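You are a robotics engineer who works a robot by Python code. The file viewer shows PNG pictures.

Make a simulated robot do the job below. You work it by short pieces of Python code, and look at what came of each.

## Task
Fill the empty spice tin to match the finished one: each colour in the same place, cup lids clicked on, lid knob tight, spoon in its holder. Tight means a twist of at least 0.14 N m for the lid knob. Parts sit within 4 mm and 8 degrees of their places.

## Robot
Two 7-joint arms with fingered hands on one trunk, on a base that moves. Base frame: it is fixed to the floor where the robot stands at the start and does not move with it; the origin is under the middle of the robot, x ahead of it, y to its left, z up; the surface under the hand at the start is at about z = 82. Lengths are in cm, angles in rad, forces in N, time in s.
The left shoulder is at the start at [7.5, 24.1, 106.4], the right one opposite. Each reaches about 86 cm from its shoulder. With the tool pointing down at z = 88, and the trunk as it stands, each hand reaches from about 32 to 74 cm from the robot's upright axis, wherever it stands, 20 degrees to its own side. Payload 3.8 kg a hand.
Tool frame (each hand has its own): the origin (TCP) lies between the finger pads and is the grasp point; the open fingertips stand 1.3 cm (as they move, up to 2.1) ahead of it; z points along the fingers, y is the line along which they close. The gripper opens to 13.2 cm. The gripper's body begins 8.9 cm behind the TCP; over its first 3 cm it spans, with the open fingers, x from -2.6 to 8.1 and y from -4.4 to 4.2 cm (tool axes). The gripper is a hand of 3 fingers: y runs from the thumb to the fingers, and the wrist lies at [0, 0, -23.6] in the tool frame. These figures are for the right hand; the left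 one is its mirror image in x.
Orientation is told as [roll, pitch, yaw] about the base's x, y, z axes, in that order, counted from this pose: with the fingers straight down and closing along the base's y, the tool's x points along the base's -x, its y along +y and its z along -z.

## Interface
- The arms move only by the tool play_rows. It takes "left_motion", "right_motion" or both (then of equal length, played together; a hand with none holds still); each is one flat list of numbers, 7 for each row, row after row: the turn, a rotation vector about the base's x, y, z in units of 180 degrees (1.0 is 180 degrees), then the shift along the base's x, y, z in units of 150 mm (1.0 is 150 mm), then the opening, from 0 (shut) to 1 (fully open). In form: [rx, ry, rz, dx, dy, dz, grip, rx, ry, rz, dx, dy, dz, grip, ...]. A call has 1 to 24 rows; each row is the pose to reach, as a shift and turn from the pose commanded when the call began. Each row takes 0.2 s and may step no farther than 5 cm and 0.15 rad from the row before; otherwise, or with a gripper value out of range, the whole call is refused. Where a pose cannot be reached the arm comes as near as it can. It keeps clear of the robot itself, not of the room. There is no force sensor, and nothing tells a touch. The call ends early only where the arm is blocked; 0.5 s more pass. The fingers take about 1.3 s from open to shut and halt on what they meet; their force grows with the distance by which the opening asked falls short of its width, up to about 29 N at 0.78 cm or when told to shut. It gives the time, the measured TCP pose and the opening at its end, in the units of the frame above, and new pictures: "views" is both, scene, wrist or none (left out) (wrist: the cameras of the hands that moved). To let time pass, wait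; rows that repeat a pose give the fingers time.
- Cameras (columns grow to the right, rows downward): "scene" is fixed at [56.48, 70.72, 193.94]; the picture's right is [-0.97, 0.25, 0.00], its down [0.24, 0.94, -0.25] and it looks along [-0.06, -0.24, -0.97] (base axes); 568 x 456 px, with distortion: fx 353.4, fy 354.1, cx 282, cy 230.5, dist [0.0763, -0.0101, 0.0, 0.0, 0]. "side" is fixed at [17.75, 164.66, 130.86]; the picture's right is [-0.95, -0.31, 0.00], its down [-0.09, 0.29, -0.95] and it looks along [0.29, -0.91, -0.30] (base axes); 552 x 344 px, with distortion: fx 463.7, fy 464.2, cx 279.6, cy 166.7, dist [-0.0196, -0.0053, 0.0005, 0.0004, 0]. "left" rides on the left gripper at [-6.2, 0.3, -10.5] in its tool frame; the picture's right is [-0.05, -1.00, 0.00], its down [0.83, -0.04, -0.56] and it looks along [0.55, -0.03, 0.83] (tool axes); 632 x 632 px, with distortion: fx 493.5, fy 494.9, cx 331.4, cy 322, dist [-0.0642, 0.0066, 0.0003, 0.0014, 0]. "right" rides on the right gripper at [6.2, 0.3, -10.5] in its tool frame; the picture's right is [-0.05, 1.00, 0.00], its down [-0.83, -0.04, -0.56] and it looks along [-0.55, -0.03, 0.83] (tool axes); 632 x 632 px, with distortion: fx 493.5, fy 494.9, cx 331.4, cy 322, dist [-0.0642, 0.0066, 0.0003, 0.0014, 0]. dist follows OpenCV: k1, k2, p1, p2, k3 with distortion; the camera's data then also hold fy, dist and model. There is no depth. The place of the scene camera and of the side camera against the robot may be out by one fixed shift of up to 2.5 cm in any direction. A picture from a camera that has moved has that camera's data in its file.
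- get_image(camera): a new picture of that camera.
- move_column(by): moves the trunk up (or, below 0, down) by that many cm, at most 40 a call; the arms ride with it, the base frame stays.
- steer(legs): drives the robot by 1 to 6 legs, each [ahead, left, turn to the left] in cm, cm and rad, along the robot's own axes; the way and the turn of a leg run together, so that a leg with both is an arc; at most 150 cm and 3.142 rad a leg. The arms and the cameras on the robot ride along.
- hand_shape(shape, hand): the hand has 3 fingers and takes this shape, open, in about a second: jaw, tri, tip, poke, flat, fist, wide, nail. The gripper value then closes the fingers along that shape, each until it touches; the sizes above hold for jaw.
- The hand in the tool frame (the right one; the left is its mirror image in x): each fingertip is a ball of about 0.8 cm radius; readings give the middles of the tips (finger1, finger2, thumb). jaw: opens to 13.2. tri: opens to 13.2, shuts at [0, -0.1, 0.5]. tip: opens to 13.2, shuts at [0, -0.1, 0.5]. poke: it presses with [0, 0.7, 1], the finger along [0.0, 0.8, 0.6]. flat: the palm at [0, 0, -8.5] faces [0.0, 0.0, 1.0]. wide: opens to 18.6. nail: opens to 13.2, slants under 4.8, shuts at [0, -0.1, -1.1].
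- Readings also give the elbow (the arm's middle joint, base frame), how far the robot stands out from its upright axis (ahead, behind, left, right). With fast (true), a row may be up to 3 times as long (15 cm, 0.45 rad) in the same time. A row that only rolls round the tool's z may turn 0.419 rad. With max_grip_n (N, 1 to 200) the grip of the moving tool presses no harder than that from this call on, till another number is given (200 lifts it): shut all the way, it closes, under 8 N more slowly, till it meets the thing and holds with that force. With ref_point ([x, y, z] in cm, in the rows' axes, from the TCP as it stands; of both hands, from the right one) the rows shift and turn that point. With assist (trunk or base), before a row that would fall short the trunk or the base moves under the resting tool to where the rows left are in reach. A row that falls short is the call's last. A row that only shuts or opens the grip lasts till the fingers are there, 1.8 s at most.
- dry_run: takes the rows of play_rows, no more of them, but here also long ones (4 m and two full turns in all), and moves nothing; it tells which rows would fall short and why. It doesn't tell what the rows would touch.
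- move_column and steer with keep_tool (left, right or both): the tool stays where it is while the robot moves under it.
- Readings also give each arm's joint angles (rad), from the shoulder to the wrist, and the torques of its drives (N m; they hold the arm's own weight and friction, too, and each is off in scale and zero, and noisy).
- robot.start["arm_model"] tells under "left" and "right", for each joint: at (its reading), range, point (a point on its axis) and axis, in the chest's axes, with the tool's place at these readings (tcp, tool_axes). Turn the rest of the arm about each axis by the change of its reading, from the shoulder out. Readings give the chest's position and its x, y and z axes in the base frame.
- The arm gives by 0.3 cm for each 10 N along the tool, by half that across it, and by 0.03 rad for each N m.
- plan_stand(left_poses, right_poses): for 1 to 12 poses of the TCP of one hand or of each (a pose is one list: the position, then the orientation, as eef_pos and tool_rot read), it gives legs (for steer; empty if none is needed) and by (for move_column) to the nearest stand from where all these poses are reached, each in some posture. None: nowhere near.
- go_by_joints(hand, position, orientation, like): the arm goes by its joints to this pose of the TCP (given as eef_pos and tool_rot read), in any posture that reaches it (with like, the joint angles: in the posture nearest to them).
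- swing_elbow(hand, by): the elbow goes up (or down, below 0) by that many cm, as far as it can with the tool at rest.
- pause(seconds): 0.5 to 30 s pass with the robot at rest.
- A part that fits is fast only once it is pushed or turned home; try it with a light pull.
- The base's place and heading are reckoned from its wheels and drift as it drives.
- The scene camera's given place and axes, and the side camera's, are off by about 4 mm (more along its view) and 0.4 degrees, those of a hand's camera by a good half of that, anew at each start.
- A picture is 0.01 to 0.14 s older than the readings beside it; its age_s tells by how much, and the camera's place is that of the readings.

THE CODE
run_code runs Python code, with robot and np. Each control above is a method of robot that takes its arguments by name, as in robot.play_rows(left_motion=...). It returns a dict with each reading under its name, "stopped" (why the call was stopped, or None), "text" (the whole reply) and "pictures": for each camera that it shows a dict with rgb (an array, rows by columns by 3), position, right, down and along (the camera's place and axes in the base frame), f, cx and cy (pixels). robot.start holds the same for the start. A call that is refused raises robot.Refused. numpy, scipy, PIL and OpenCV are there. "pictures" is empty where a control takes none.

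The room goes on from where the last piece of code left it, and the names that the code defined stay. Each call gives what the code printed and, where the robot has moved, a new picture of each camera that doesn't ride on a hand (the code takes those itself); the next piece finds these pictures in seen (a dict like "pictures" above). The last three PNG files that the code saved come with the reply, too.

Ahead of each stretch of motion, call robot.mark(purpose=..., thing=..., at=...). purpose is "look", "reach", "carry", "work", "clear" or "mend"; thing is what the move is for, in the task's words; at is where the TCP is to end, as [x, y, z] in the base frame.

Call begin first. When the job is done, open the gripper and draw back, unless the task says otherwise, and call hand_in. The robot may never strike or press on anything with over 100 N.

Request:
begin()

```text
The code runs in /workdir/runs/start0.
time_s: 0.0
left_eef_pos: [38.29, 49.13, 111.81]
left_tool_rot: [0.0, -0.001, 0.001]
left_gripper_width: 13.19
left_shape: jaw
left_fingertips: [[-1.23, 7.4, 0.49], [1.2, 7.35, 0.55], [-0.03, -7.5, 0.38]]
left_joint angles: [0.826, 2.066, 0.091, 1.511, -1.1, 2.005, -1.351]
left_joint torques: [5.65, 9.33, 4.73, -1.25, 0.1, 0.04, 0.02]
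left_elbow: [11.83, 52.46, 121.72]
right_eef_pos: [43.77, 3.92, 103.59]
right_tool_rot: [0.001, 0.0, -0.004]
right_gripper_width: 13.18
right_shape: jaw
right_fingertips: [[1.25, 7.34, 0.52], [-1.24, 7.4, 0.53], [0.0, -7.4, 0.38]]
right_joint angles: [2.197, 0.579, -0.981, 1.567, 1.787, -1.929, -0.023]
right_joint torques: [15.84, 4.59, 6.65, -1.02, 0.0, -0.09, -0.02]
right_elbow: [40.18, -23.39, 115.97]
trunk travel left (down, up): [-37.5, 10.7]
robot x, y, heading: [0.12, 0.05, -0.001]
stands out: [49.1, 28.0, 59.3, 31.1]
chest position: [4.13, 0.05, 107.33]
chest axes: [[0.8929, 0.0, -0.4503], [0.0, 1.0, 0.0], [0.4503, 0.0, 0.8929]]
at 0 s; pictures: scene, side
```

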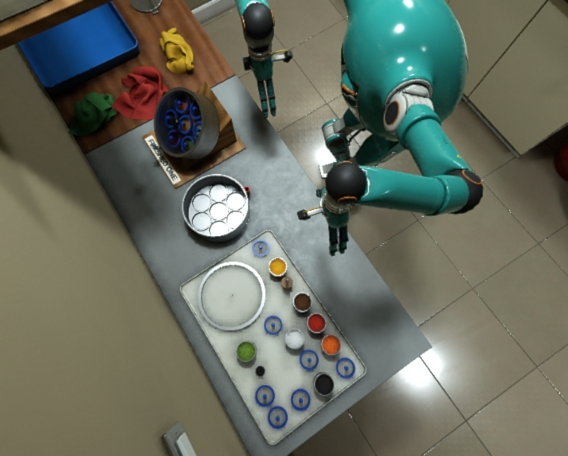

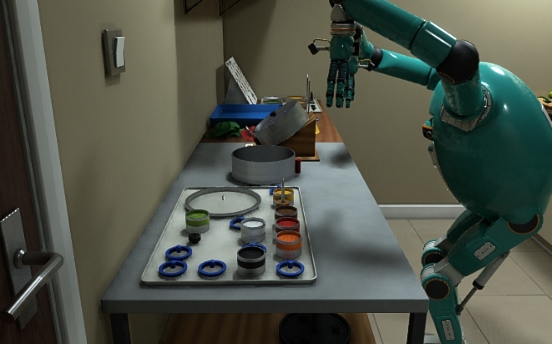

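```python
import cv2, os
from PIL import Image
print(robot.start.keys())
print({k:(v if k!='rgb' else v.shape) for k,v in robot.start['pictures']['scene'].items()})
print(robot.start['arm_model'])
def save(name,rgb,box=None,s=1):
    im=Image.fromarray(np.asarray(rgb).astype(np.uint8))
    if box: im=im.crop(box)
    if s!=1: im=im.resize((int(im.width*s),int(im.height*s)),Image.BICUBIC)
    im.save(name)
P0={c:robot.get_image(camera=c) for c in ['scene','side','left','right']}
print(P0['left'].keys())
print(P0['left']['text'])
```

```text
dict_keys(['stopped', 'text', 'time_s', 'left_eef_pos', 'left_tool_rot', 'left_gripper_width', 'left_shape', 'left_fingertips', 'left_joint angles', 'left_joint torques', 'left_elbow', 'right_eef_pos', 'right_tool_rot', 'right_gripper_width', 'right_shape', 'right_fingertips', 'right_joint angles', 'right_joint torques', 'right_elbow', 'trunk travel left (down, up)', 'robot x, y, heading', 'stands out', 'chest position', 'chest axes', 'pictures', 'arm_model'])
{'position': array([ 56.48,  70.72, 193.94]), 'right': array([-0.9681,  0.2507,  0.    ]), 'down': array([ 0.2427,  0.9374, -0.2499]), 'along': array([-0.0626, -0.2419, -0.9683]), 'f': 353.4, 'cx': 282.0, 'cy': 230.5, 'fy': 354.1, 'dist': array([ 0.0763, -0.0101,  0.    ,  0.    ,  0.    ]), 'model': 'radial', 'age_s': 0.051, 'rgb': (456, 568, 3)}
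{'left': {'at': [0.82624, 2.06699, 0.09041, 1.51215, -1.09903, 2.00573, -1.35071], 'range': [[-1.15192, 2.96706], [-0.40143, 2.56563], [-2.56563, 2.56563], [0.03491, 2.51327], [-2.86234, 2.86234], [-2.00713, 2.00713], [-3.00197, 3.00197]], 'point': [[2.0, 17.39, 0.0], [3.5, 24.1, 0.63], [2.11, 32.78, 4.65], [0.68, 52.3, 16.27], [5.87, 53.12, 24.74], [18.02, 49.11, 40.42], [20.5, 49.11, 35.51]], 'axis': [[0.0, -0.9553, -0.2955], [0.6777, -0.2173, 0.7025], [0.1433, -0.898, -0.4161], [0.7794, 0.3615, -0.5117], [-0.6004, 0.1979, -0.7748], [0.195, 0.9759, 0.0981], [-0.4503, 0.0002, 0.8929]], 'slides': [False, False, False, False, False, False, False], 'tcp': [28.66, 49.11, 19.32], 'tool_axes': [[-0.8929, -0.0001, -0.4503], [0.0, 1.0, -0.0002], [0.4503, -0.0002, -0.8929]]}, 'right': {'at': [2.19719, 0.57858, -0.98157, 1.56783, 1.78739, -1.92929, -0.02234], 'range': [[-1.15192, 2.96706], [-0.40143, 2.56563], [-2.56563, 2.56563], [0.03491, 2.51327], [-2.86234, 2.86234], [-2.00713, 2.00713], [-3.00197, 3.00197]], 'point': [[2.0, -17.39, 0.0], [3.65, -23.34, 3.09], [11.19, -24.27, 9.09], [28.35, -23.67, 24.02], [29.34, -15.05, 28.94], [26.54, 3.9, 35.49], [29.02, 3.9, 30.58]], 'axis': [[0.0, -0.9553, 0.2955], [0.5863, -0.2394, -0.7739], [0.7789, -0.0962, 0.6198], [-0.6112, -0.3378, 0.7157], [-0.1382, 0.936, 0.3238], [0.8925, -0.0241, 0.4505], [0.4506, 0.0005, -0.8927]], 'slides': [False, False, False, False, False, False, False], 'tcp': [37.19, 3.91, 14.39], 'tool_axes': [[-0.8927, 0.0017, -0.4506], [0.0013, 1.0, 0.0012], [0.4506, 0.0005, -0.8927]]}}
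dict_keys(['stopped', 'text', 'taken', 'pictures'])
taken
at 0 s; pictures: none, as the robot has not moved
```

```python
for c in P0: print(c,{k:(v if k!='rgb' else v.shape) for k,v in P0[c]['pictures'][c].items()})
P0={c:P0[c]['pictures'][c] for c in P0}
save('a.png',P0['scene']['rgb'],(130,70,380,456),3)
save('b.png',P0['left']['rgb'],None,1.5)
save('c.png',P0['right']['rgb'],None,1.5)
```

```text
scene {'position': array([ 56.48,  70.72, 193.94]), 'right': array([-0.9681,  0.2507,  0.    ]), 'down': array([ 0.2427,  0.9374, -0.2499]), 'along': array([-0.0626, -0.2419, -0.9683]), 'f': 353.4, 'cx': 282.0, 'cy': 230.5, 'fy': 354.1, 'dist': array([ 0.0763, -0.0101,  0.    ,  0.    ,  0.    ]), 'model': 'radial', 'age_s': 0.051, 'rgb': (456, 568, 3)}
side {'position': array([ 17.75, 164.66, 130.86]), 'right': array([-0.9517, -0.3071,  0.    ]), 'down': array([-0.092 ,  0.2851, -0.9541]), 'along': array([ 0.293 , -0.9079, -0.2996]), 'f': 463.7, 'cx': 279.6, 'cy': 166.7, 'fy': 464.2, 'dist': array([-0.0196, -0.0053,  0.0005,  0.0004,  0.    ]), 'model': 'radial', 'age_s': 0.052, 'rgb': (344, 552, 3)}
left {'position': array([ 44.47,  49.41, 122.23]), 'right': array([ 5.080e-02, -9.987e-01, -1.000e-04]), 'down': array([-0.8316, -0.0424,  0.5537]), 'along': array([-0.553 , -0.0281, -0.8327]), 'f': 493.5, 'cx': 331.4, 'cy': 322.0, 'fy': 494.9, 'dist': array([-0.0642,  0.0066,  0.0003,  0.0014,  0.    ]), 'model': 'radial', 'age_s': 0.034, 'rgb': (632, 632, 3)}
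right {'position': array([ 37.61,   4.28, 114.04]), 'right': array([ 5.250e-02,  9.987e-01, -8.000e-04]), 'down': array([ 0.8306, -0.0432,  0.5552]), 'along': array([ 0.5544, -0.0299, -0.8317]), 'f': 493.5, 'cx': 331.4, 'cy': 322.0, 'fy': 494.9, 'dist': array([-0.0642,  0.0066,  0.0003,  0.0014,  0.    ]), 'model': 'radial', 'age_s': 0.029, 'rgb': (632, 632, 3)}
at 0 s; pictures: a.png, b.png, c.png
```

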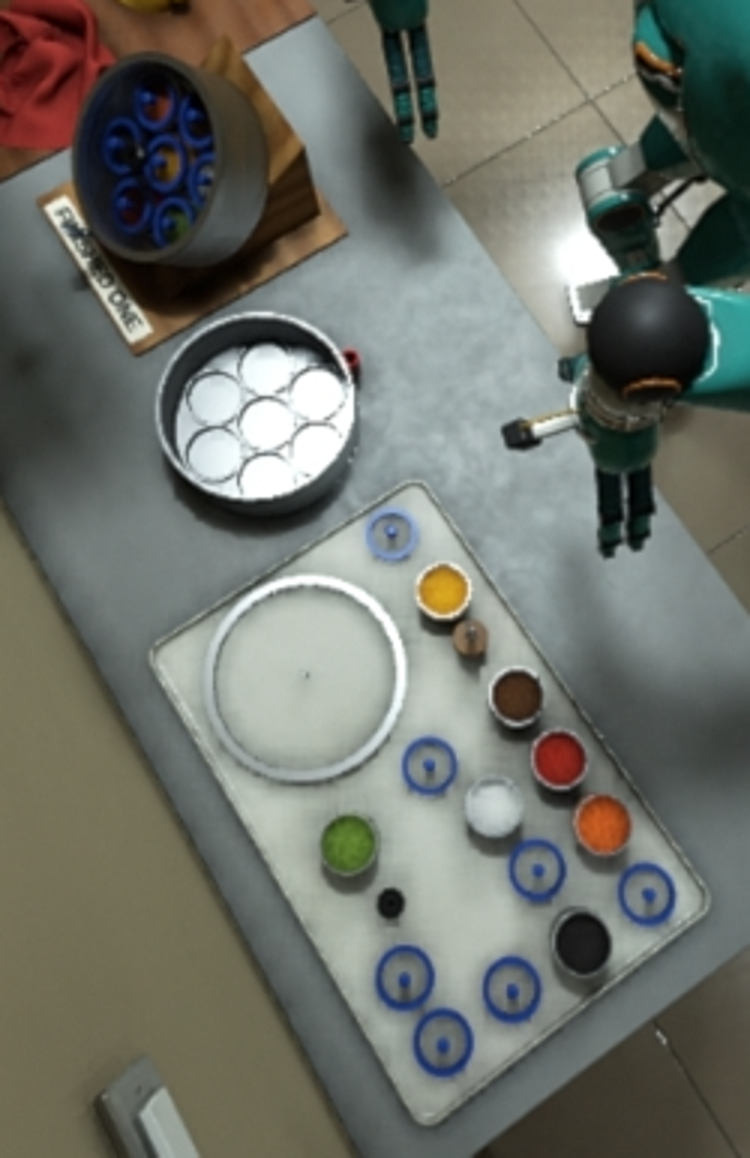

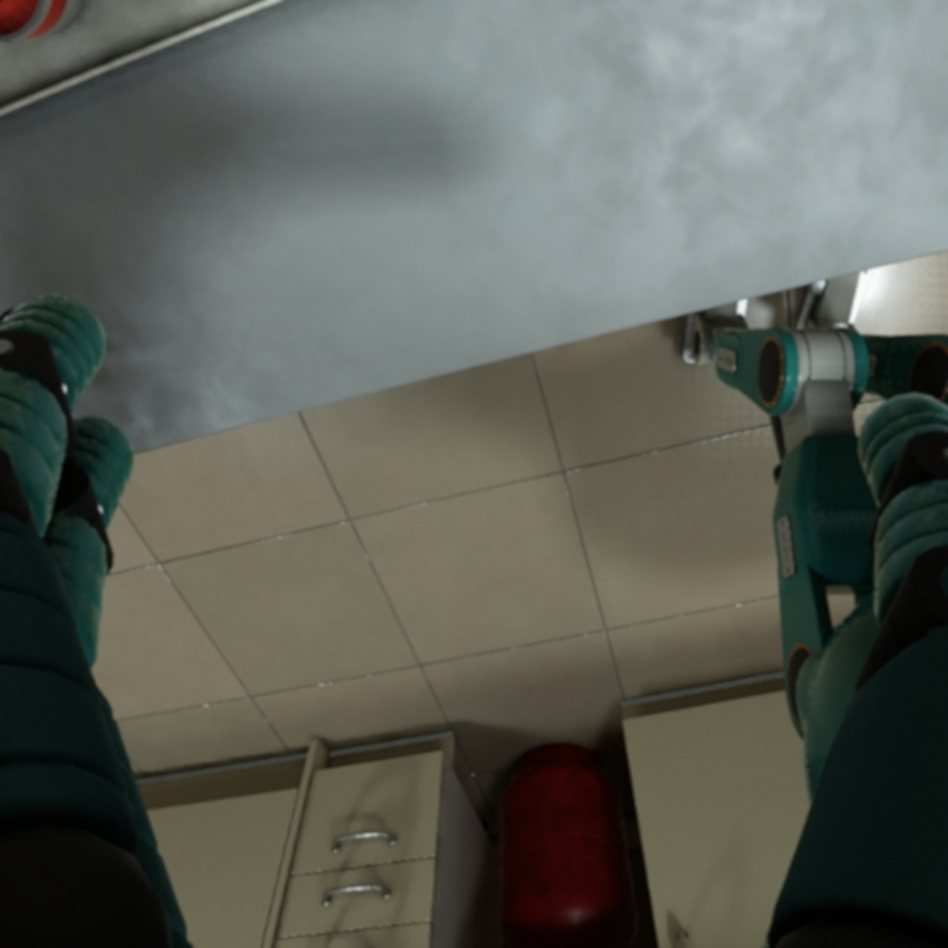

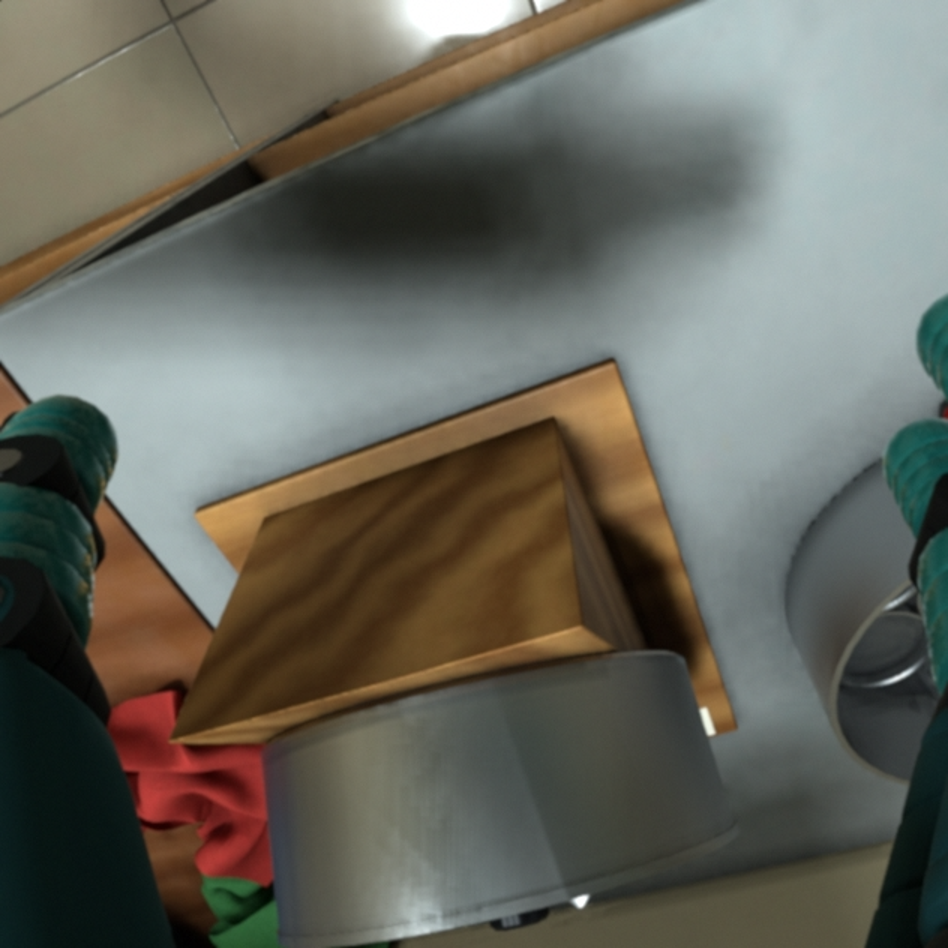

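```python
def avg(cam,n=12):
    ps=[robot.get_image(camera=cam)['pictures'][cam] for i in range(n)]
    p=dict(ps[0]); p['rgb']=np.mean([q['rgb'].astype(float) for q in ps],0)
    return p
S0=avg('scene'); D0=avg('side')
def gam(rgb,g=0.6): return 255*(np.asarray(rgb)/255.)**g
save('a.png',gam(S0['rgb']),(135,75,255,195),8)
save('b.png',gam(D0['rgb'],0.8),(130,160,330,295),6)
save('c.png',gam(D0['rgb'],0.7),(210,80,340,190),8)
```

```text
at 0 s; pictures: a.png, b.png, c.png
```

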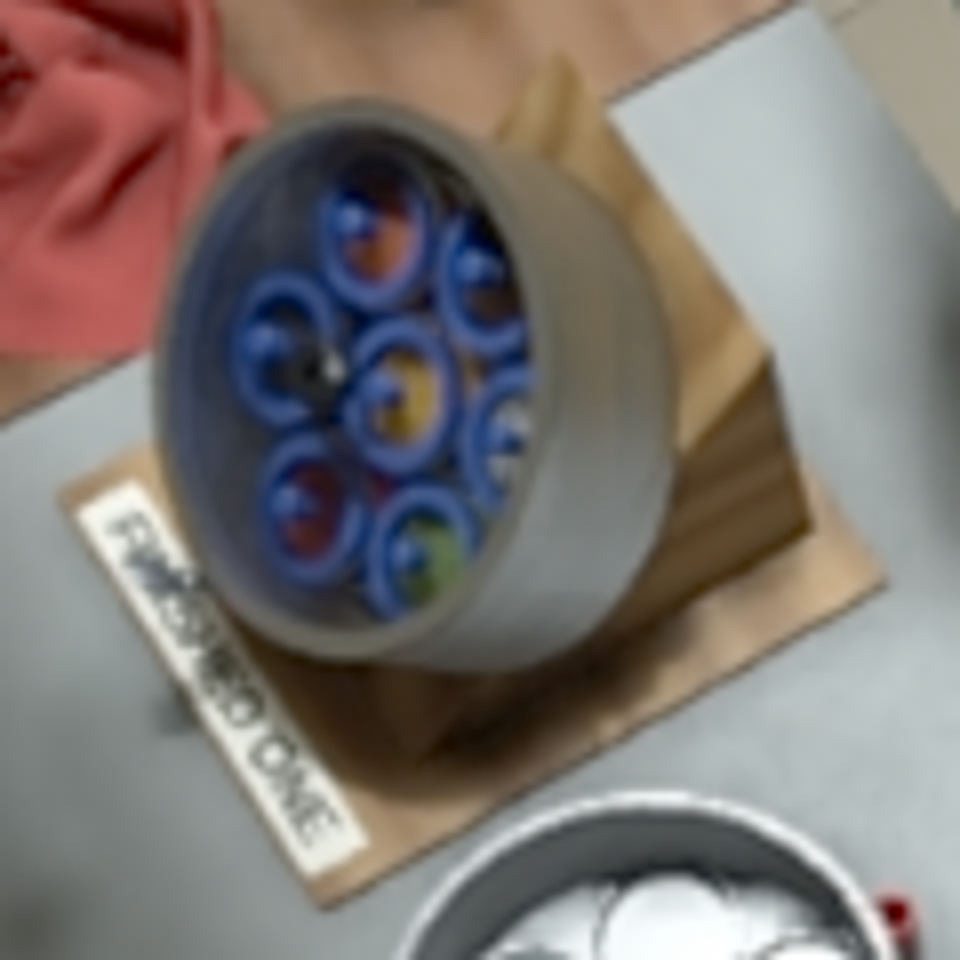

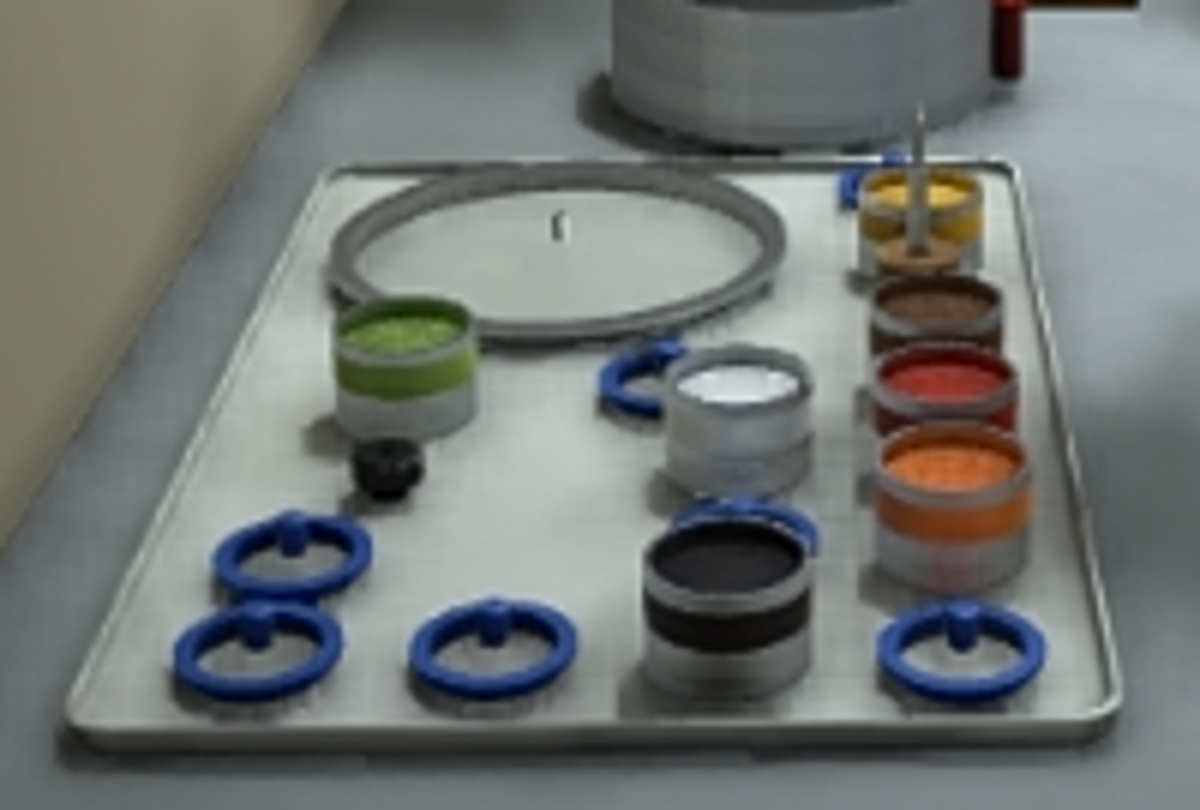

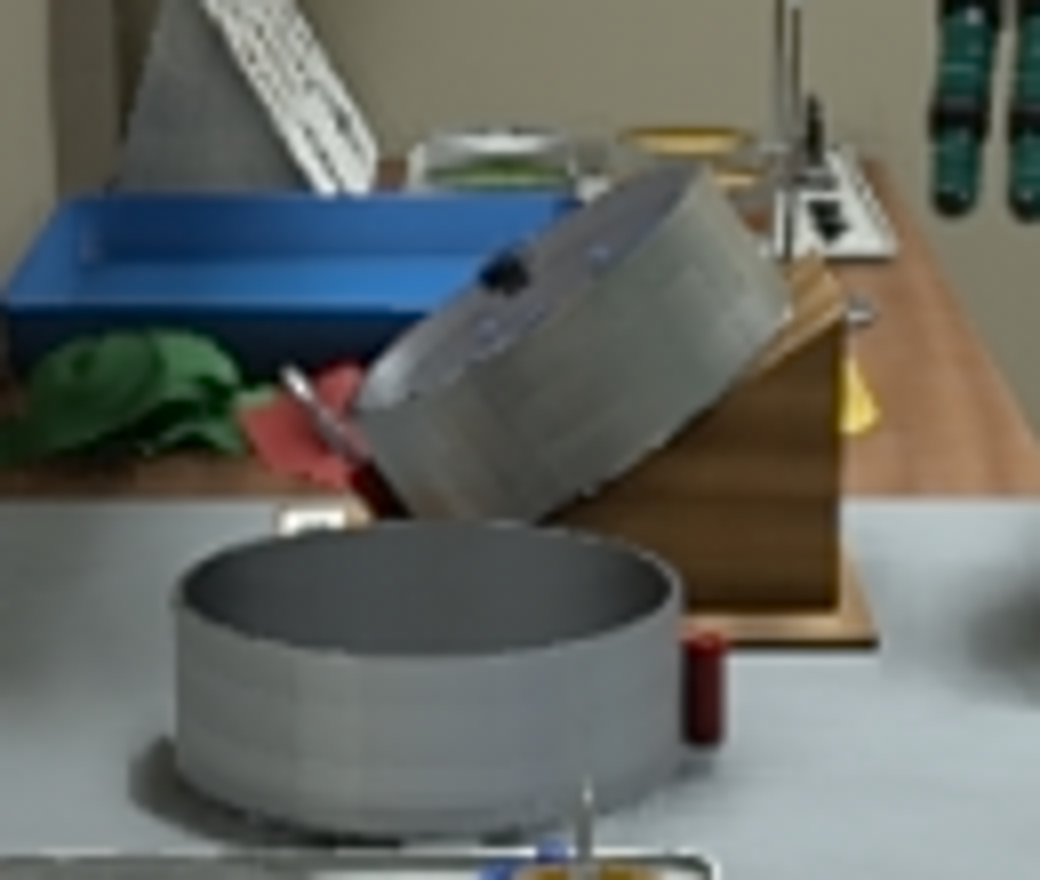

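```python
from scipy.spatial.transform import Rotation as Rot
from scipy.optimize import least_squares
np.set_printoptions(precision=2,suppress=True,linewidth=160)
def Kof(p): return np.array([[p['f'],0,p['cx']],[0,p.get('fy',p['f']),p['cy']],[0,0,1.]])
def Rof(p):
    R=np.array([p['right'],p['down'],p['along']],float)
    u,s,vt=np.linalg.svd(R); return u@vt
def proj(p,X):
    X=np.asarray(X,float); sh=X.shape
    Y=(X.reshape(-1,3)-p['position'])@Rof(p).T
    x=Y[:,0]/Y[:,2]; y=Y[:,1]/Y[:,2]; r2=x*x+y*y
    k1,k2,p1,p2,k3=p['dist']
    c=1+k1*r2+k2*r2*r2+k3*r2**3
    xd=x*c+2*p1*x*y+p2*(r2+2*x*x); yd=y*c+p1*(r2+2*y*y)+2*p2*x*y
    return np.stack([p['f']*xd+p['cx'],p['fy']*yd+p['cy']],1).reshape(sh[:-1]+(2,))
def ray(p,uv):
    uv=np.asarray(uv,float); sh=uv.shape
    n=cv2.undistortPointsIter(uv.reshape(-1,1,2),Kof(p),np.asarray(p['dist'],float),None,None,(3,30,1e-9)).reshape(-1,2)
    d=np.c_[n,np.ones(len(n))]@Rof(p)
    d/=np.linalg.norm(d,axis=1)[:,None]
    return d.reshape(sh[:-1]+(3,))
def onz(p,uv,z):
    d=ray(p,uv); t=(z-p['position'][2])/d[...,2]
    return p['position']+d*np.asarray(t)[...,None]
def tri(obs):
    A=np.zeros((3,3));b=np.zeros(3)
    for p,uv in obs:
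        d=ray(p,uv); M=np.eye(3)-np.outer(d,d); A+=M; b+=M@p['position']
    X=np.linalg.solve(A,b)
    return X,[np.round(proj(p,X)-np.asarray(uv),1) for p,uv in obs]
def sc(u,v): return (130+(u+.5)/3-.5,70+(v+.5)/3-.5)
def sd(u,v): return (130+(u+.5)/6-.5,160+(v+.5)/6-.5)
pts={'green':(sc(349,844),sd(405,329)),'white':(sc(493,806),sd(739,376)),'black':(sc(582,942),sd(727,560)),'orange':(sc(603,824),sd(952,459)),'red':(sc(559,759),sd(945,376)),'brown':(sc(516,695),sd(936,302)),'yellow':(sc(443,590),sd(921,190)),
'knob':(sc(390,903),sd(388,452)),'l1':(sc(404,981),sd(292,520)),'l2':(sc(443,1046),sd(258,608)),'l3':(sc(511,992),sd(494,606)),'l4':(sc(648,896),sd(963,607)),'stud':(sc(307,675),sd(560,213)),'spoon':(sc(472,636),sd(920,105))}
for k,(a,b) in pts.items(): print(k,*tri([(S0,a),(D0,b)]))
for uv in [(235,75),(431,347),(85,155),(262,455)]: print(onz(S0,uv,82))
print('tin',onz(S0,sc(256,408),89),onz(S0,sc(266,422),82.3),onz(S0,sc(351,357),87))
print('lid',onz(S0,sc(306,678),83.5))
save('a.png',gam(S0['rgb'],1.2),(170,160,270,260),9)
save('b.png',gam(S0['rgb'],1),(190,230,380,440),5)
```

```text
green [67.65 75.34 87.68] [array([ 1.9, -1.7]), array([-3. , -0.2])]
white [53.6  75.55 87.66] [array([ 2. , -1.5]), array([-3.1,  0.1])]
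black [48.79 88.98 87.55] [array([ 1.8, -1.5]), array([-3.3,  0.1])]
orange [43.93 79.74 87.59] [array([ 1.9, -1.3]), array([-3.1,  0.2])]
red [46.29 73.03 87.56] [array([ 2. , -1.4]), array([-3.1,  0.2])]
brown [48.73 66.2  87.52] [array([ 1.9, -1.3]), array([-2.8,  0.2])]
yellow [53.1  54.38 87.6 ] [array([ 1.9, -1.3]), array([-2.6,  0.2])]
knob [65.28 81.5  85.58] [array([ 1.9, -1.8]), array([-3.2, -0.2])]
l1 [65.5  88.17 86.02] [array([ 2., -2.]), array([-3.5, -0.2])]
l2 [63.32 94.17 86.11] [array([ 1.9, -2.1]), array([-3.7, -0.2])]
l3 [56.13 91.55 86.  ] [array([ 2.1, -2. ]), array([-3.9, -0.1])]
l4 [41.43 87.   86.  ] [array([ 2.1, -1.5]), array([-3.7,  0.3])]
stud [68.41 59.03 86.47] [array([ 1.6, -1.3]), array([-2.2, -0. ])]
spoon [51.53 60.13 93.58] [array([ 2.6, -1.7]), array([-3.5,  0.3])]
[ 51.17 -17.8   82.  ]
[15.45 88.22 82.  ]
[107.     0.68  82.  ]
[ 70.48 102.89  82.  ]
tin [67.89 31.56 89.  ] [67.89 30.91 82.3 ] [57.09 27.72 87.  ]
lid [69.46 59.21 83.5 ]
at 0 s; pictures: a.png, b.png
```

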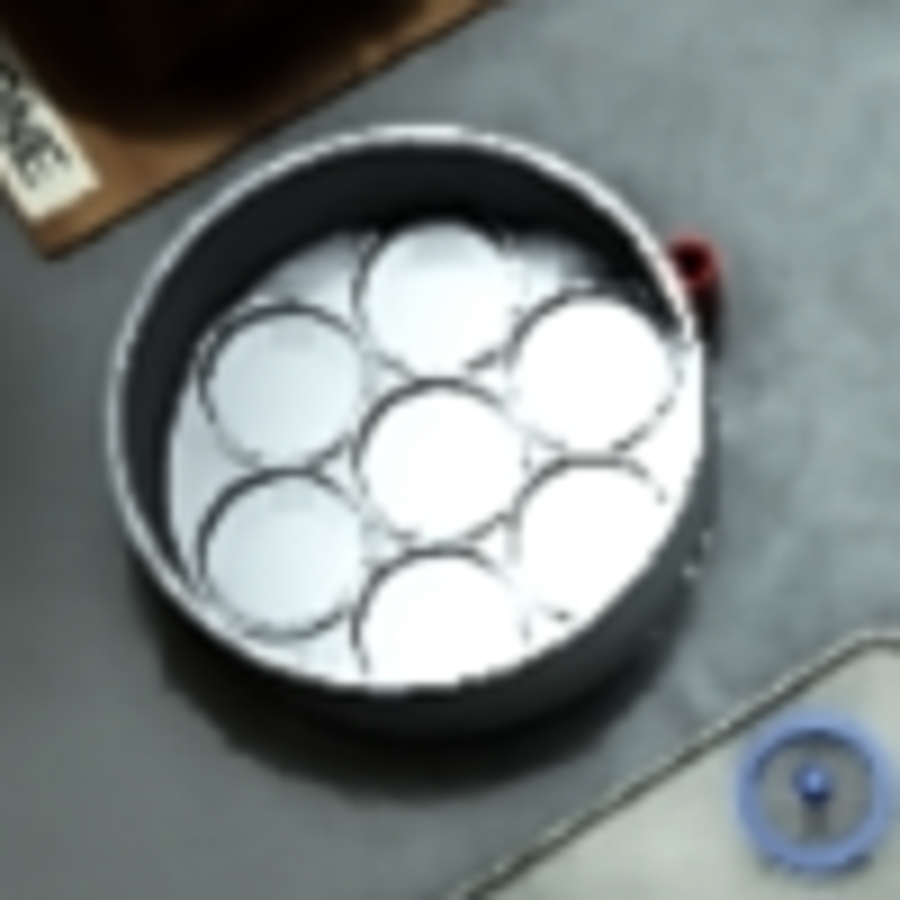

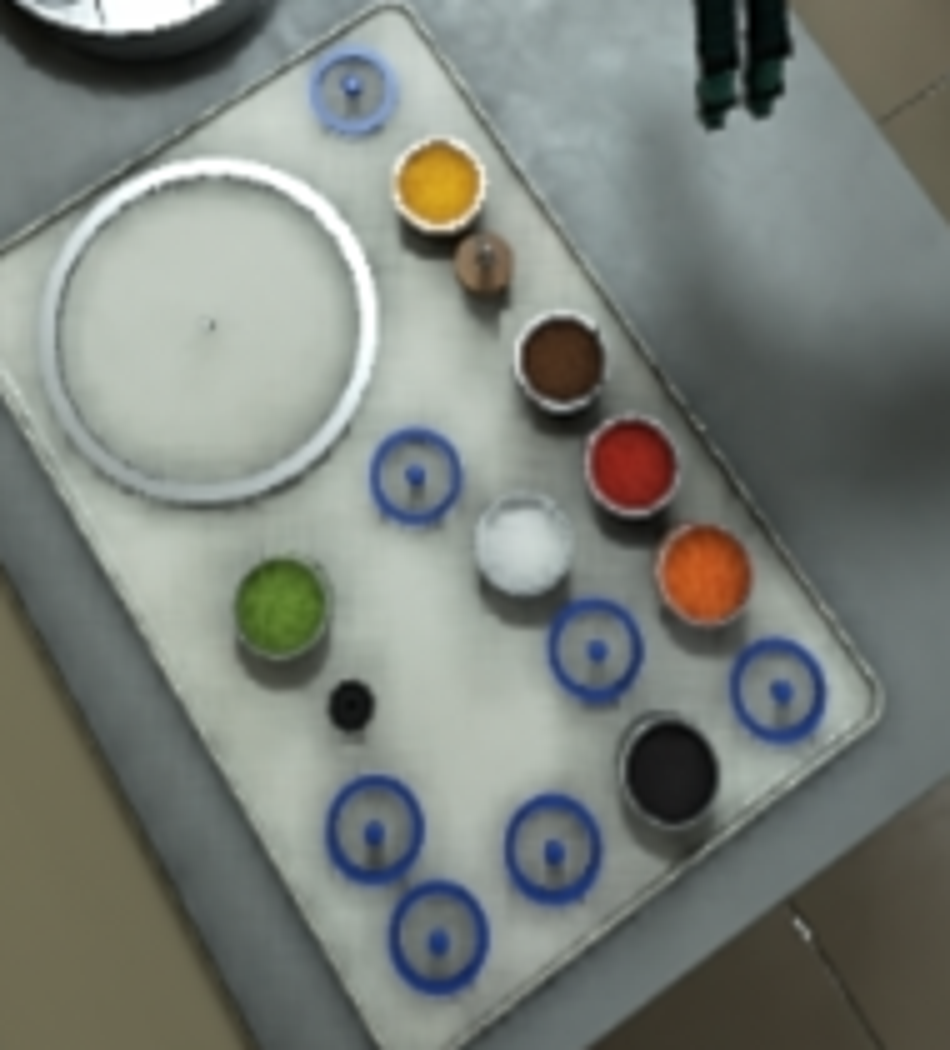

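```python
def f8(u,v): return (135+(u+.5)/8-.5,75+(v+.5)/8-.5)
def d8(u,v): return (210+(u+.5)/8-.5,80+(v+.5)/8-.5)
print('knob',tri([(S0,f8(312,375)),(D0,d8(505,272))]))
print('spoon tip',tri([(S0,f8(178,712)),(D0,d8(290,372))]))
r=ray(D0,d8(290,372))
for t in range(150,185,4):
    X=D0['position']+r*t; uv=proj(S0,X); print(t,X,(uv+.5-[135,75])*8-.5)
save('a.png',gam(S0['rgb'],0.5),(140,85,215,180),12)
save('b.png',gam(D0['rgb'],0.7),(238,105,288,150),20)
save('c.png',gam(D0['rgb'],0.7),(262,170,306,212),20)
```

```text
knob (array([72.48,  5.96, 98.49]), [array([ 2.3, -1.4]), array([-2.2,  0.1])])
spoon tip (array([79.73, 16.31, 95.58]), [array([ 4.4, -2.7]), array([-4.3, -0.1])])
150 [72.96 28.96 98.66] [437.85 928.51]
154 [74.43 25.34 97.81] [384.07 854.96]
158 [75.9  21.72 96.95] [331.72 783.44]
162 [77.38 18.1  96.09] [280.71 713.86]
166 [78.85 14.48 95.23] [230.99 646.1 ]
170 [80.32 10.86 94.37] [182.5  580.09]
174 [81.79  7.24 93.51] [135.18 515.73]
178 [83.26  3.63 92.65] [ 88.97 452.96]
182 [84.74  0.01 91.8 ] [ 43.84 391.7 ]
at 0 s; pictures: a.png, b.png, c.png
```

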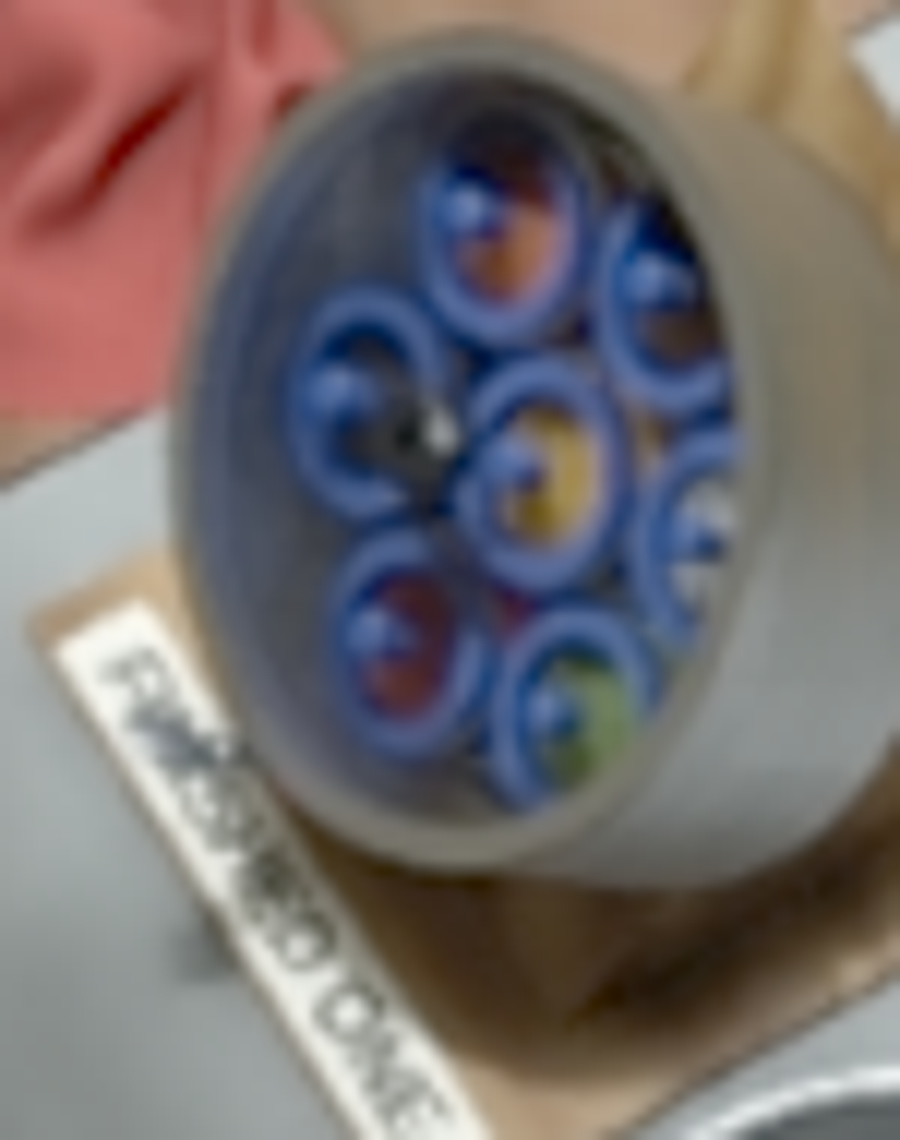

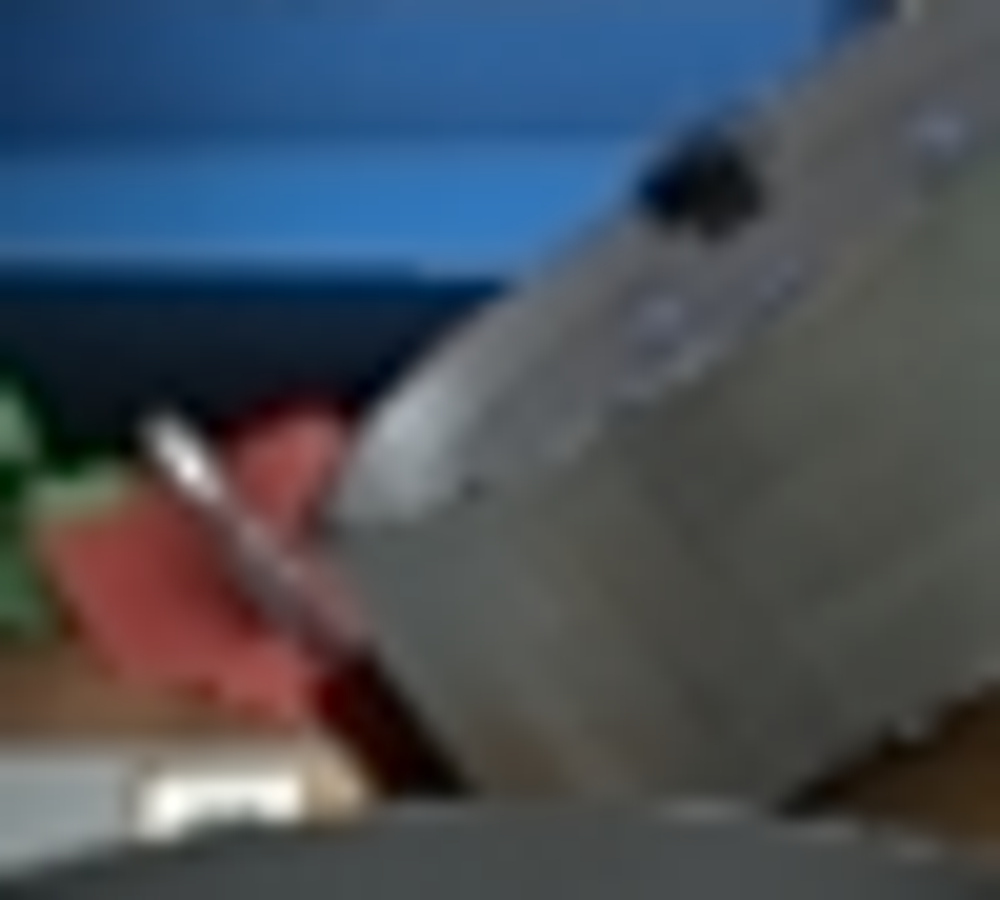

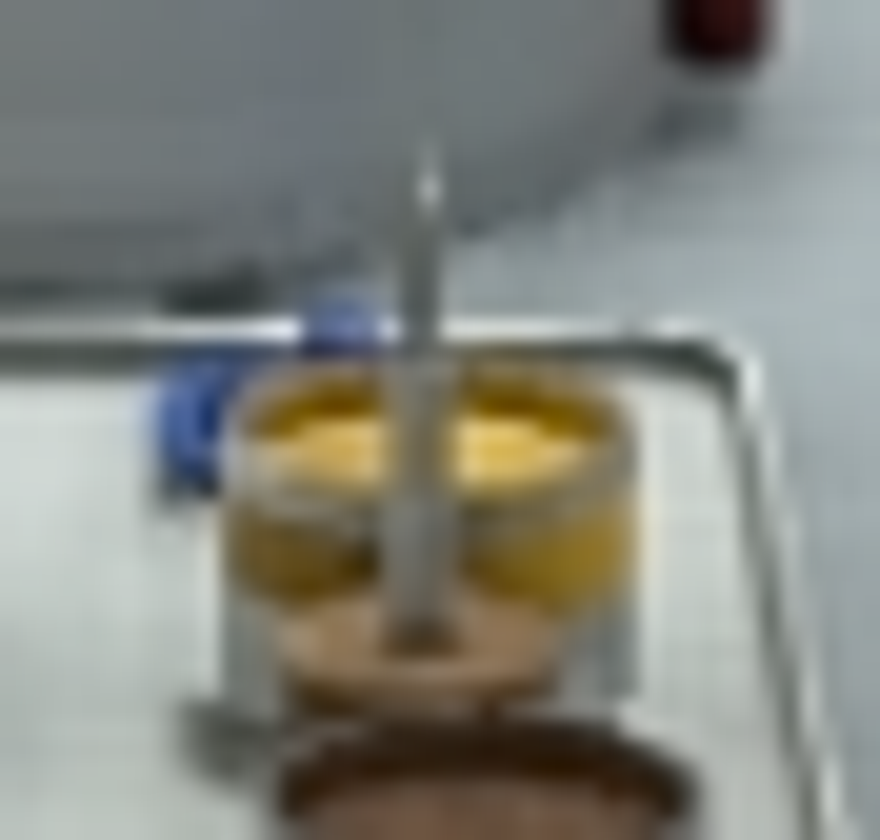

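```python
items={'green':(67.65,75.34),'white':(53.6,75.55),'black':(48.79,88.98),'orange':(43.93,79.74),'red':(46.29,73.03),'brown':(48.73,66.2),'yellow':(53.1,54.38),'knob':(65.28,81.5),'l1':(65.5,88.17),'l2':(63.32,94.17),'l3':(56.13,91.55),'l4':(41.43,87.0),'stud':(68.41,59.03),'spoon':(51.3,60.1)}
for k,uv in {'l5':sc(538,871),'l6':sc(429,766),'l7':sc(391,533),'tin':sc(256,408)}.items():
    items[k]=tuple(onz(S0,np.array(uv)+[2,-1.5],86 if k!='tin' else 91)[:2])
th=0.325; ea=np.array([np.cos(th),np.sin(th)]); eb=np.array([-np.sin(th),np.cos(th)])
for k,v in items.items(): print(k,np.array(v),np.array([v@ea,v@eb]))
def PS(keys,yaw,z=87,extra=[],right=None):
    L=[list(items[k])+[z,0,0,yaw] for k in keys]+extra
    try:
        r=robot.plan_stand(left_poses=L) if right is None else robot.plan_stand(left_poses=L,right_poses=right)
        print(keys,yaw,r['text'])
    except Exception as e: print('ERR',e)
for yaw in [0.3,-1.2,1.8,3.1]:
    PS(['l2','l4','green','stud','yellow','tin'],yaw,extra=[[73,33,90,0,0,yaw],[68,26,90,0,0,yaw]])
    PS(['l2','l4','green','stud','yellow','l7'],yaw)
```

```text
green [67.65 75.34] [88.17 49.79]
white [53.6  75.55] [74.92 54.48]
black [48.79 88.98] [74.65 68.74]
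orange [43.93 79.74] [67.09 61.54]
red [46.29 73.03] [67.19 54.43]
brown [48.73 66.2 ] [67.32 47.17]
yellow [53.1  54.38] [67.68 34.58]
knob [65.28 81.5 ] [87.89 56.39]
l1 [65.5  88.17] [90.22 62.64]
l2 [63.32 94.17] [90.07 69.02]
l3 [56.13 91.55] [82.42 68.83]
l4 [41.43 87.  ] [67.04 69.22]
stud [68.41 59.03] [83.68 34.1 ]
spoon [51.3 60.1] [67.8  40.57]
l5 [50.93 82.35] [74.56 61.77]
l6 [58.65 70.49] [78.09 48.08]
l7 [56.77 46.96] [68.8  26.37]
tin [66.98 31.99] [73.69  8.92]
['l2', 'l4', 'green', 'stud', 'yellow', 'tin'] 0.3 legs: None
by: None
['l2', 'l4', 'green', 'stud', 'yellow', 'l7'] 0.3 legs: [[-7.5, 52.5, 0.0], [0.0, 0.0, -1.047]]
by: 0.0
['l2', 'l4', 'green', 'stud', 'yellow', 'tin'] -1.2 legs: None
by: None
['l2', 'l4', 'green', 'stud', 'yellow', 'l7'] -1.2 legs: [[-7.5, 52.5, 0.0], [0.0, 0.0, -1.047]]
by: 0.0
['l2', 'l4', 'green', 'stud', 'yellow', 'tin'] 1.8 legs: None
by: None
['l2', 'l4', 'green', 'stud', 'yellow', 'l7'] 1.8 legs: [[-7.5, 52.5, 0.0], [0.0, 0.0, -1.047]]
by: 0.0
['l2', 'l4', 'green', 'stud', 'yellow', 'tin'] 3.1 legs: None
by: None
['l2', 'l4', 'green', 'stud', 'yellow', 'l7'] 3.1 legs: [[-7.5, 52.5, 0.0], [0.0, 0.0, -1.047]]
by: 0.0
at 0 s; pictures: scene, side
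```

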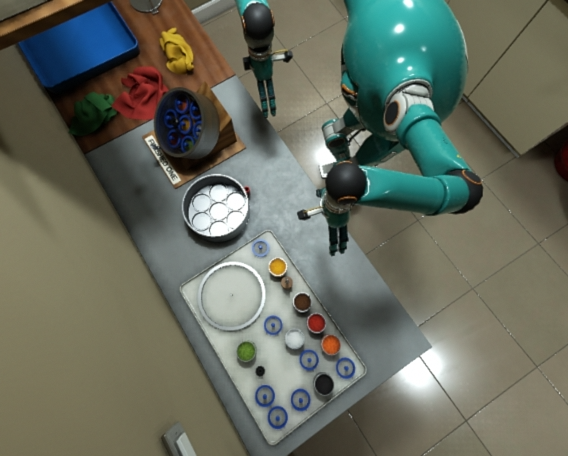

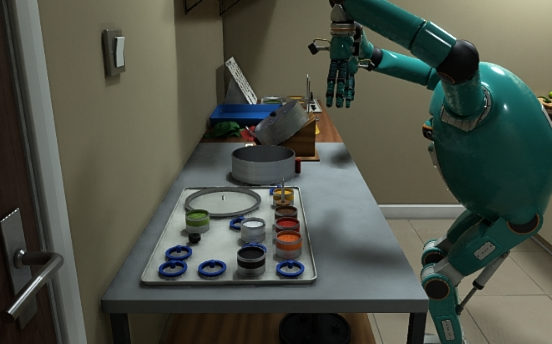

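```python
save('a.png',gam(S0['rgb'],0.6),(260,0,520,260),4)
save('b.png',gam(D0['rgb'],0.6),(250,0,552,344),3)
save('c.png',gam(P0['left']['rgb'],0.6),(380,120,632,560),2.5)
AM=robot.start['arm_model']
def fk(hand,q,full=False):
    m=AM[hand]; R=np.eye(3); t=np.zeros(3); pts=[];axs=[]
    for i in range(7):
        a=np.array(m['axis'][i]); a/=np.linalg.norm(a); p=np.array(m['point'][i])
        pts.append(R@p+t); axs.append(R@a)
        Ri=Rot.from_rotvec(a*(q[i]-m['at'][i])).as_matrix()
        t=R@(p-Ri@p)+t; R=R@Ri
    tcp=R@np.array(m['tcp'])+t; Rt=R@np.array(m['tool_axes']).T
    return (tcp,Rt,np.array(pts),np.array(axs)) if full else (tcp,Rt)
C0=np.array(robot.start['chest position']); CA=np.array(robot.start['chest axes']).T
for h in ['left','right']:
    t,R,pts,axs=fk(h,robot.start[h+'_joint angles'],True)
    print(h,C0+CA@t,CA@R,(CA@pts.T).T+C0,sep='\n')
```

```text
left
[ 38.46  49.18 111.67]
[[-1. -0.  0.]
 [-0.  1. -0.]
 [-0. -0. -1.]]
[[  5.92  17.44 106.43]
 [  7.54  24.15 106.32]
 [  8.11  32.83 110.52]
 [ 12.08  52.36 121.53]
 [ 20.52  53.19 126.75]
 [ 38.43  49.2  135.3 ]
 [ 38.44  49.2  129.8 ]]
right
[ 43.85   3.96 103.45]
[[-1.  0.  0.]
 [ 0.  1.  0.]
 [-0.  0. -1.]]
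[[  5.92 -17.34 106.43]
 [  8.78 -23.29 108.45]
 [ 18.21 -24.22 110.41]
 [ 40.26 -23.64 116.01]
 [ 43.37 -15.02 119.96]
 [ 43.84   3.92 127.09]
 [ 43.85   3.93 121.59]]
at 0 s; pictures: a.png, b.png, c.png
```

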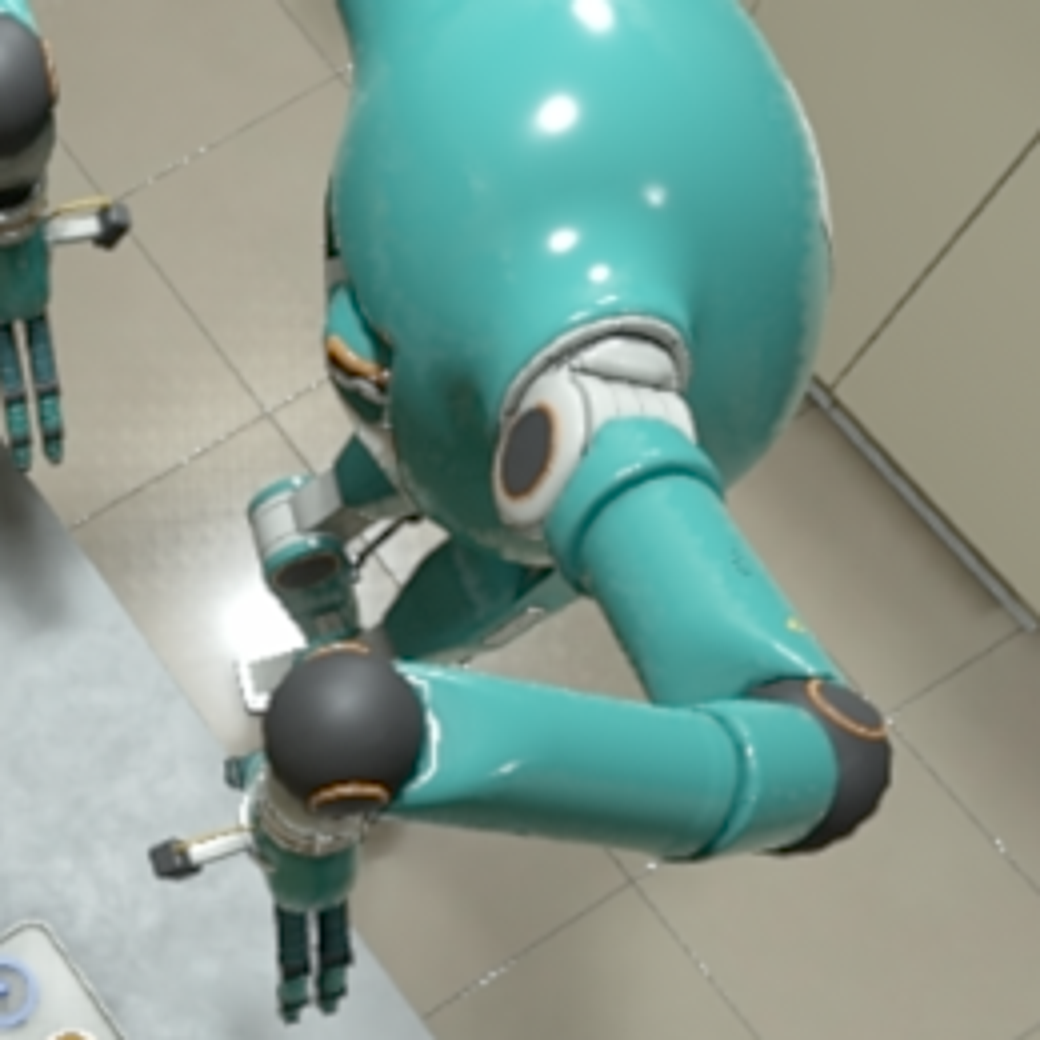

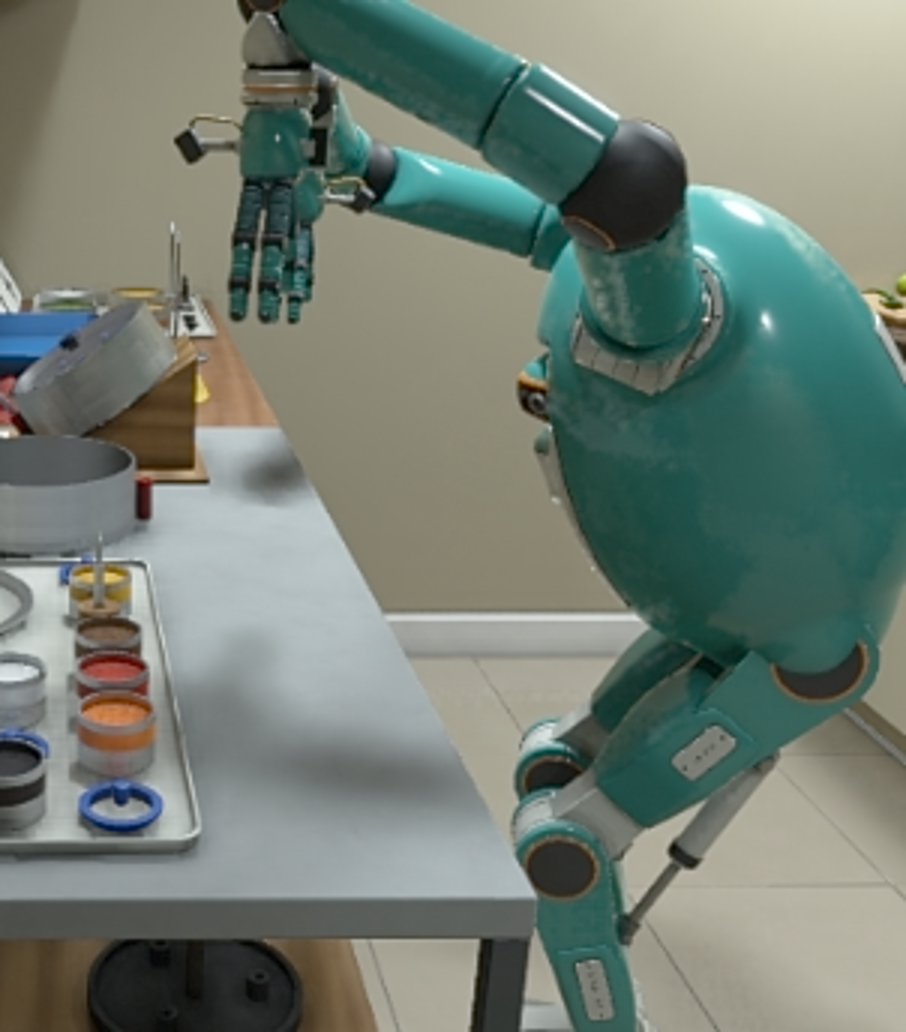

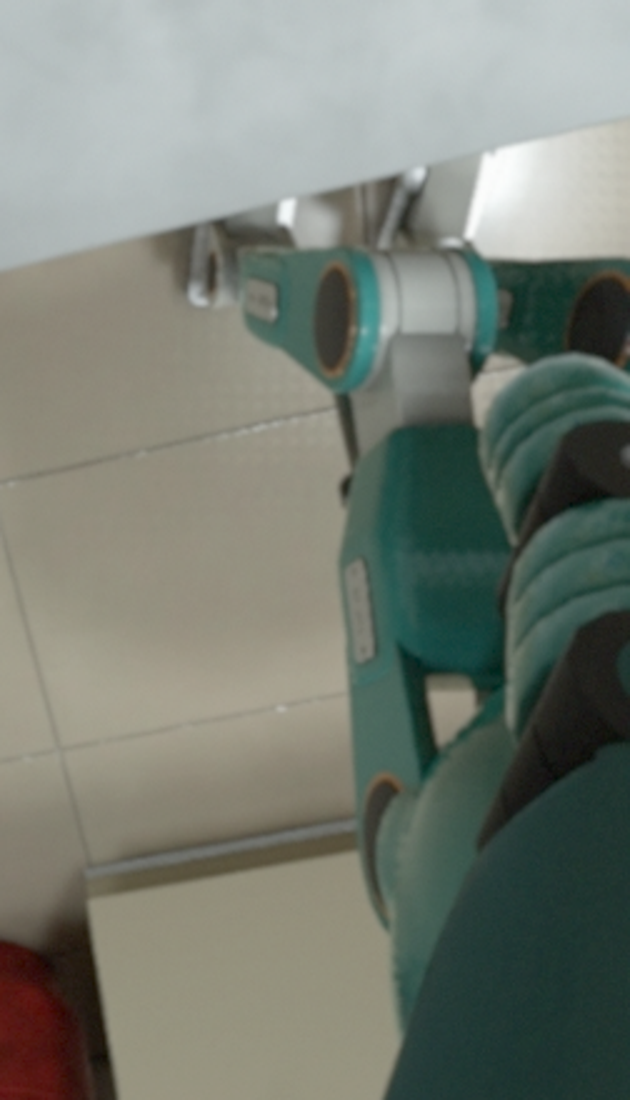

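```python
def AB(X): X=np.asarray(X); return np.stack([X[...,:2]@ea,X[...,:2]@eb,X[...,2]],-1)
PR=P0['right']; PL=P0['left']
for uv in [(0,314),(330,147),(695,2)]: print('table edge R',AB(onz(PR,np.array(uv)/1.5,82)))
for uv in [(132,453),(533,353),(947,250)]: print('table edge L',AB(onz(PL,np.array(uv)/1.5,82)))
for z in [10,20,30,40]:
    print(z,'shelf R',AB(onz(PR,np.array([[0,267],[340,99],[570,2]])/1.5,z)).tolist().__repr__()[:0],AB(onz(PR,np.array([[0,267],[340,99],[570,2]])/1.5,z))[:,0],'side',AB(onz(D0,np.array([[250+352/3,945/3],[250+390/3,1030/3]]),z))[:,:2].ravel())
print('table edge side',AB(onz(D0,np.array([[250+533/3,899/3],[250+280/3,428/3]]),83.7)))
print('knee',tri([(S0,(260+305/4,572/4)),(D0,(250+560/3,868/3)),(PL,(380+335/2.5,120+320/2.5))]))
print('knee front',tri([(S0,(260+252/4,505/4)),(D0,(250+514/3,830/3))]))
print('foot',onz(S0,(260+238/4,665/4),3),onz(S0,(260+248/4,712/4),3))
print('chest',tri([(S0,(260+330/4,335/4)),(D0,(250+520/3,385/3))]))
```

```text
table edge R [ 39.56 -33.95  82.  ]
table edge R [ 39.21 -16.15  82.  ]
table edge R [39.67 -1.15 82.  ]
table edge L [40.8  61.98 82.  ]
table edge L [40.38 35.38 82.  ]
table edge L [40.3  11.77 82.  ]
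10 shelf R  [39.57 39.5  40.24] side [ 29.33 -20.55  27.89  -2.  ]
20 shelf R  [39.33 39.26 39.93] side [32.64 -6.4  31.33 10.61]
30 shelf R  [39.08 39.02 39.62] side [35.96  7.74 34.76 23.22]
40 shelf R  [38.83 38.78 39.31] side [39.27 21.88 38.2  35.82]
table edge side [[ 42.15  79.36  83.7 ]
 [ 41.13 -32.06  83.7 ]]
knee (array([ 8.52,  5.27, 38.16]), [array([ 8.6, 16. ]), array([ 0.1, -3.1]), array([43.3, -5.2])])
knee front (array([ 12.47, -19.01,  28.05]), [array([-2.3,  1.5]), array([ 3.2, -0.8])])
foot [13.27 -8.9   3.  ] [13.88 -1.49  3.  ]
chest (array([19.13,  4.8 , 96.26]), [array([ 1.9, -1.1]), array([-1.9,  0.7])])
at 0 s; pictures: none, as the robot has not moved
```

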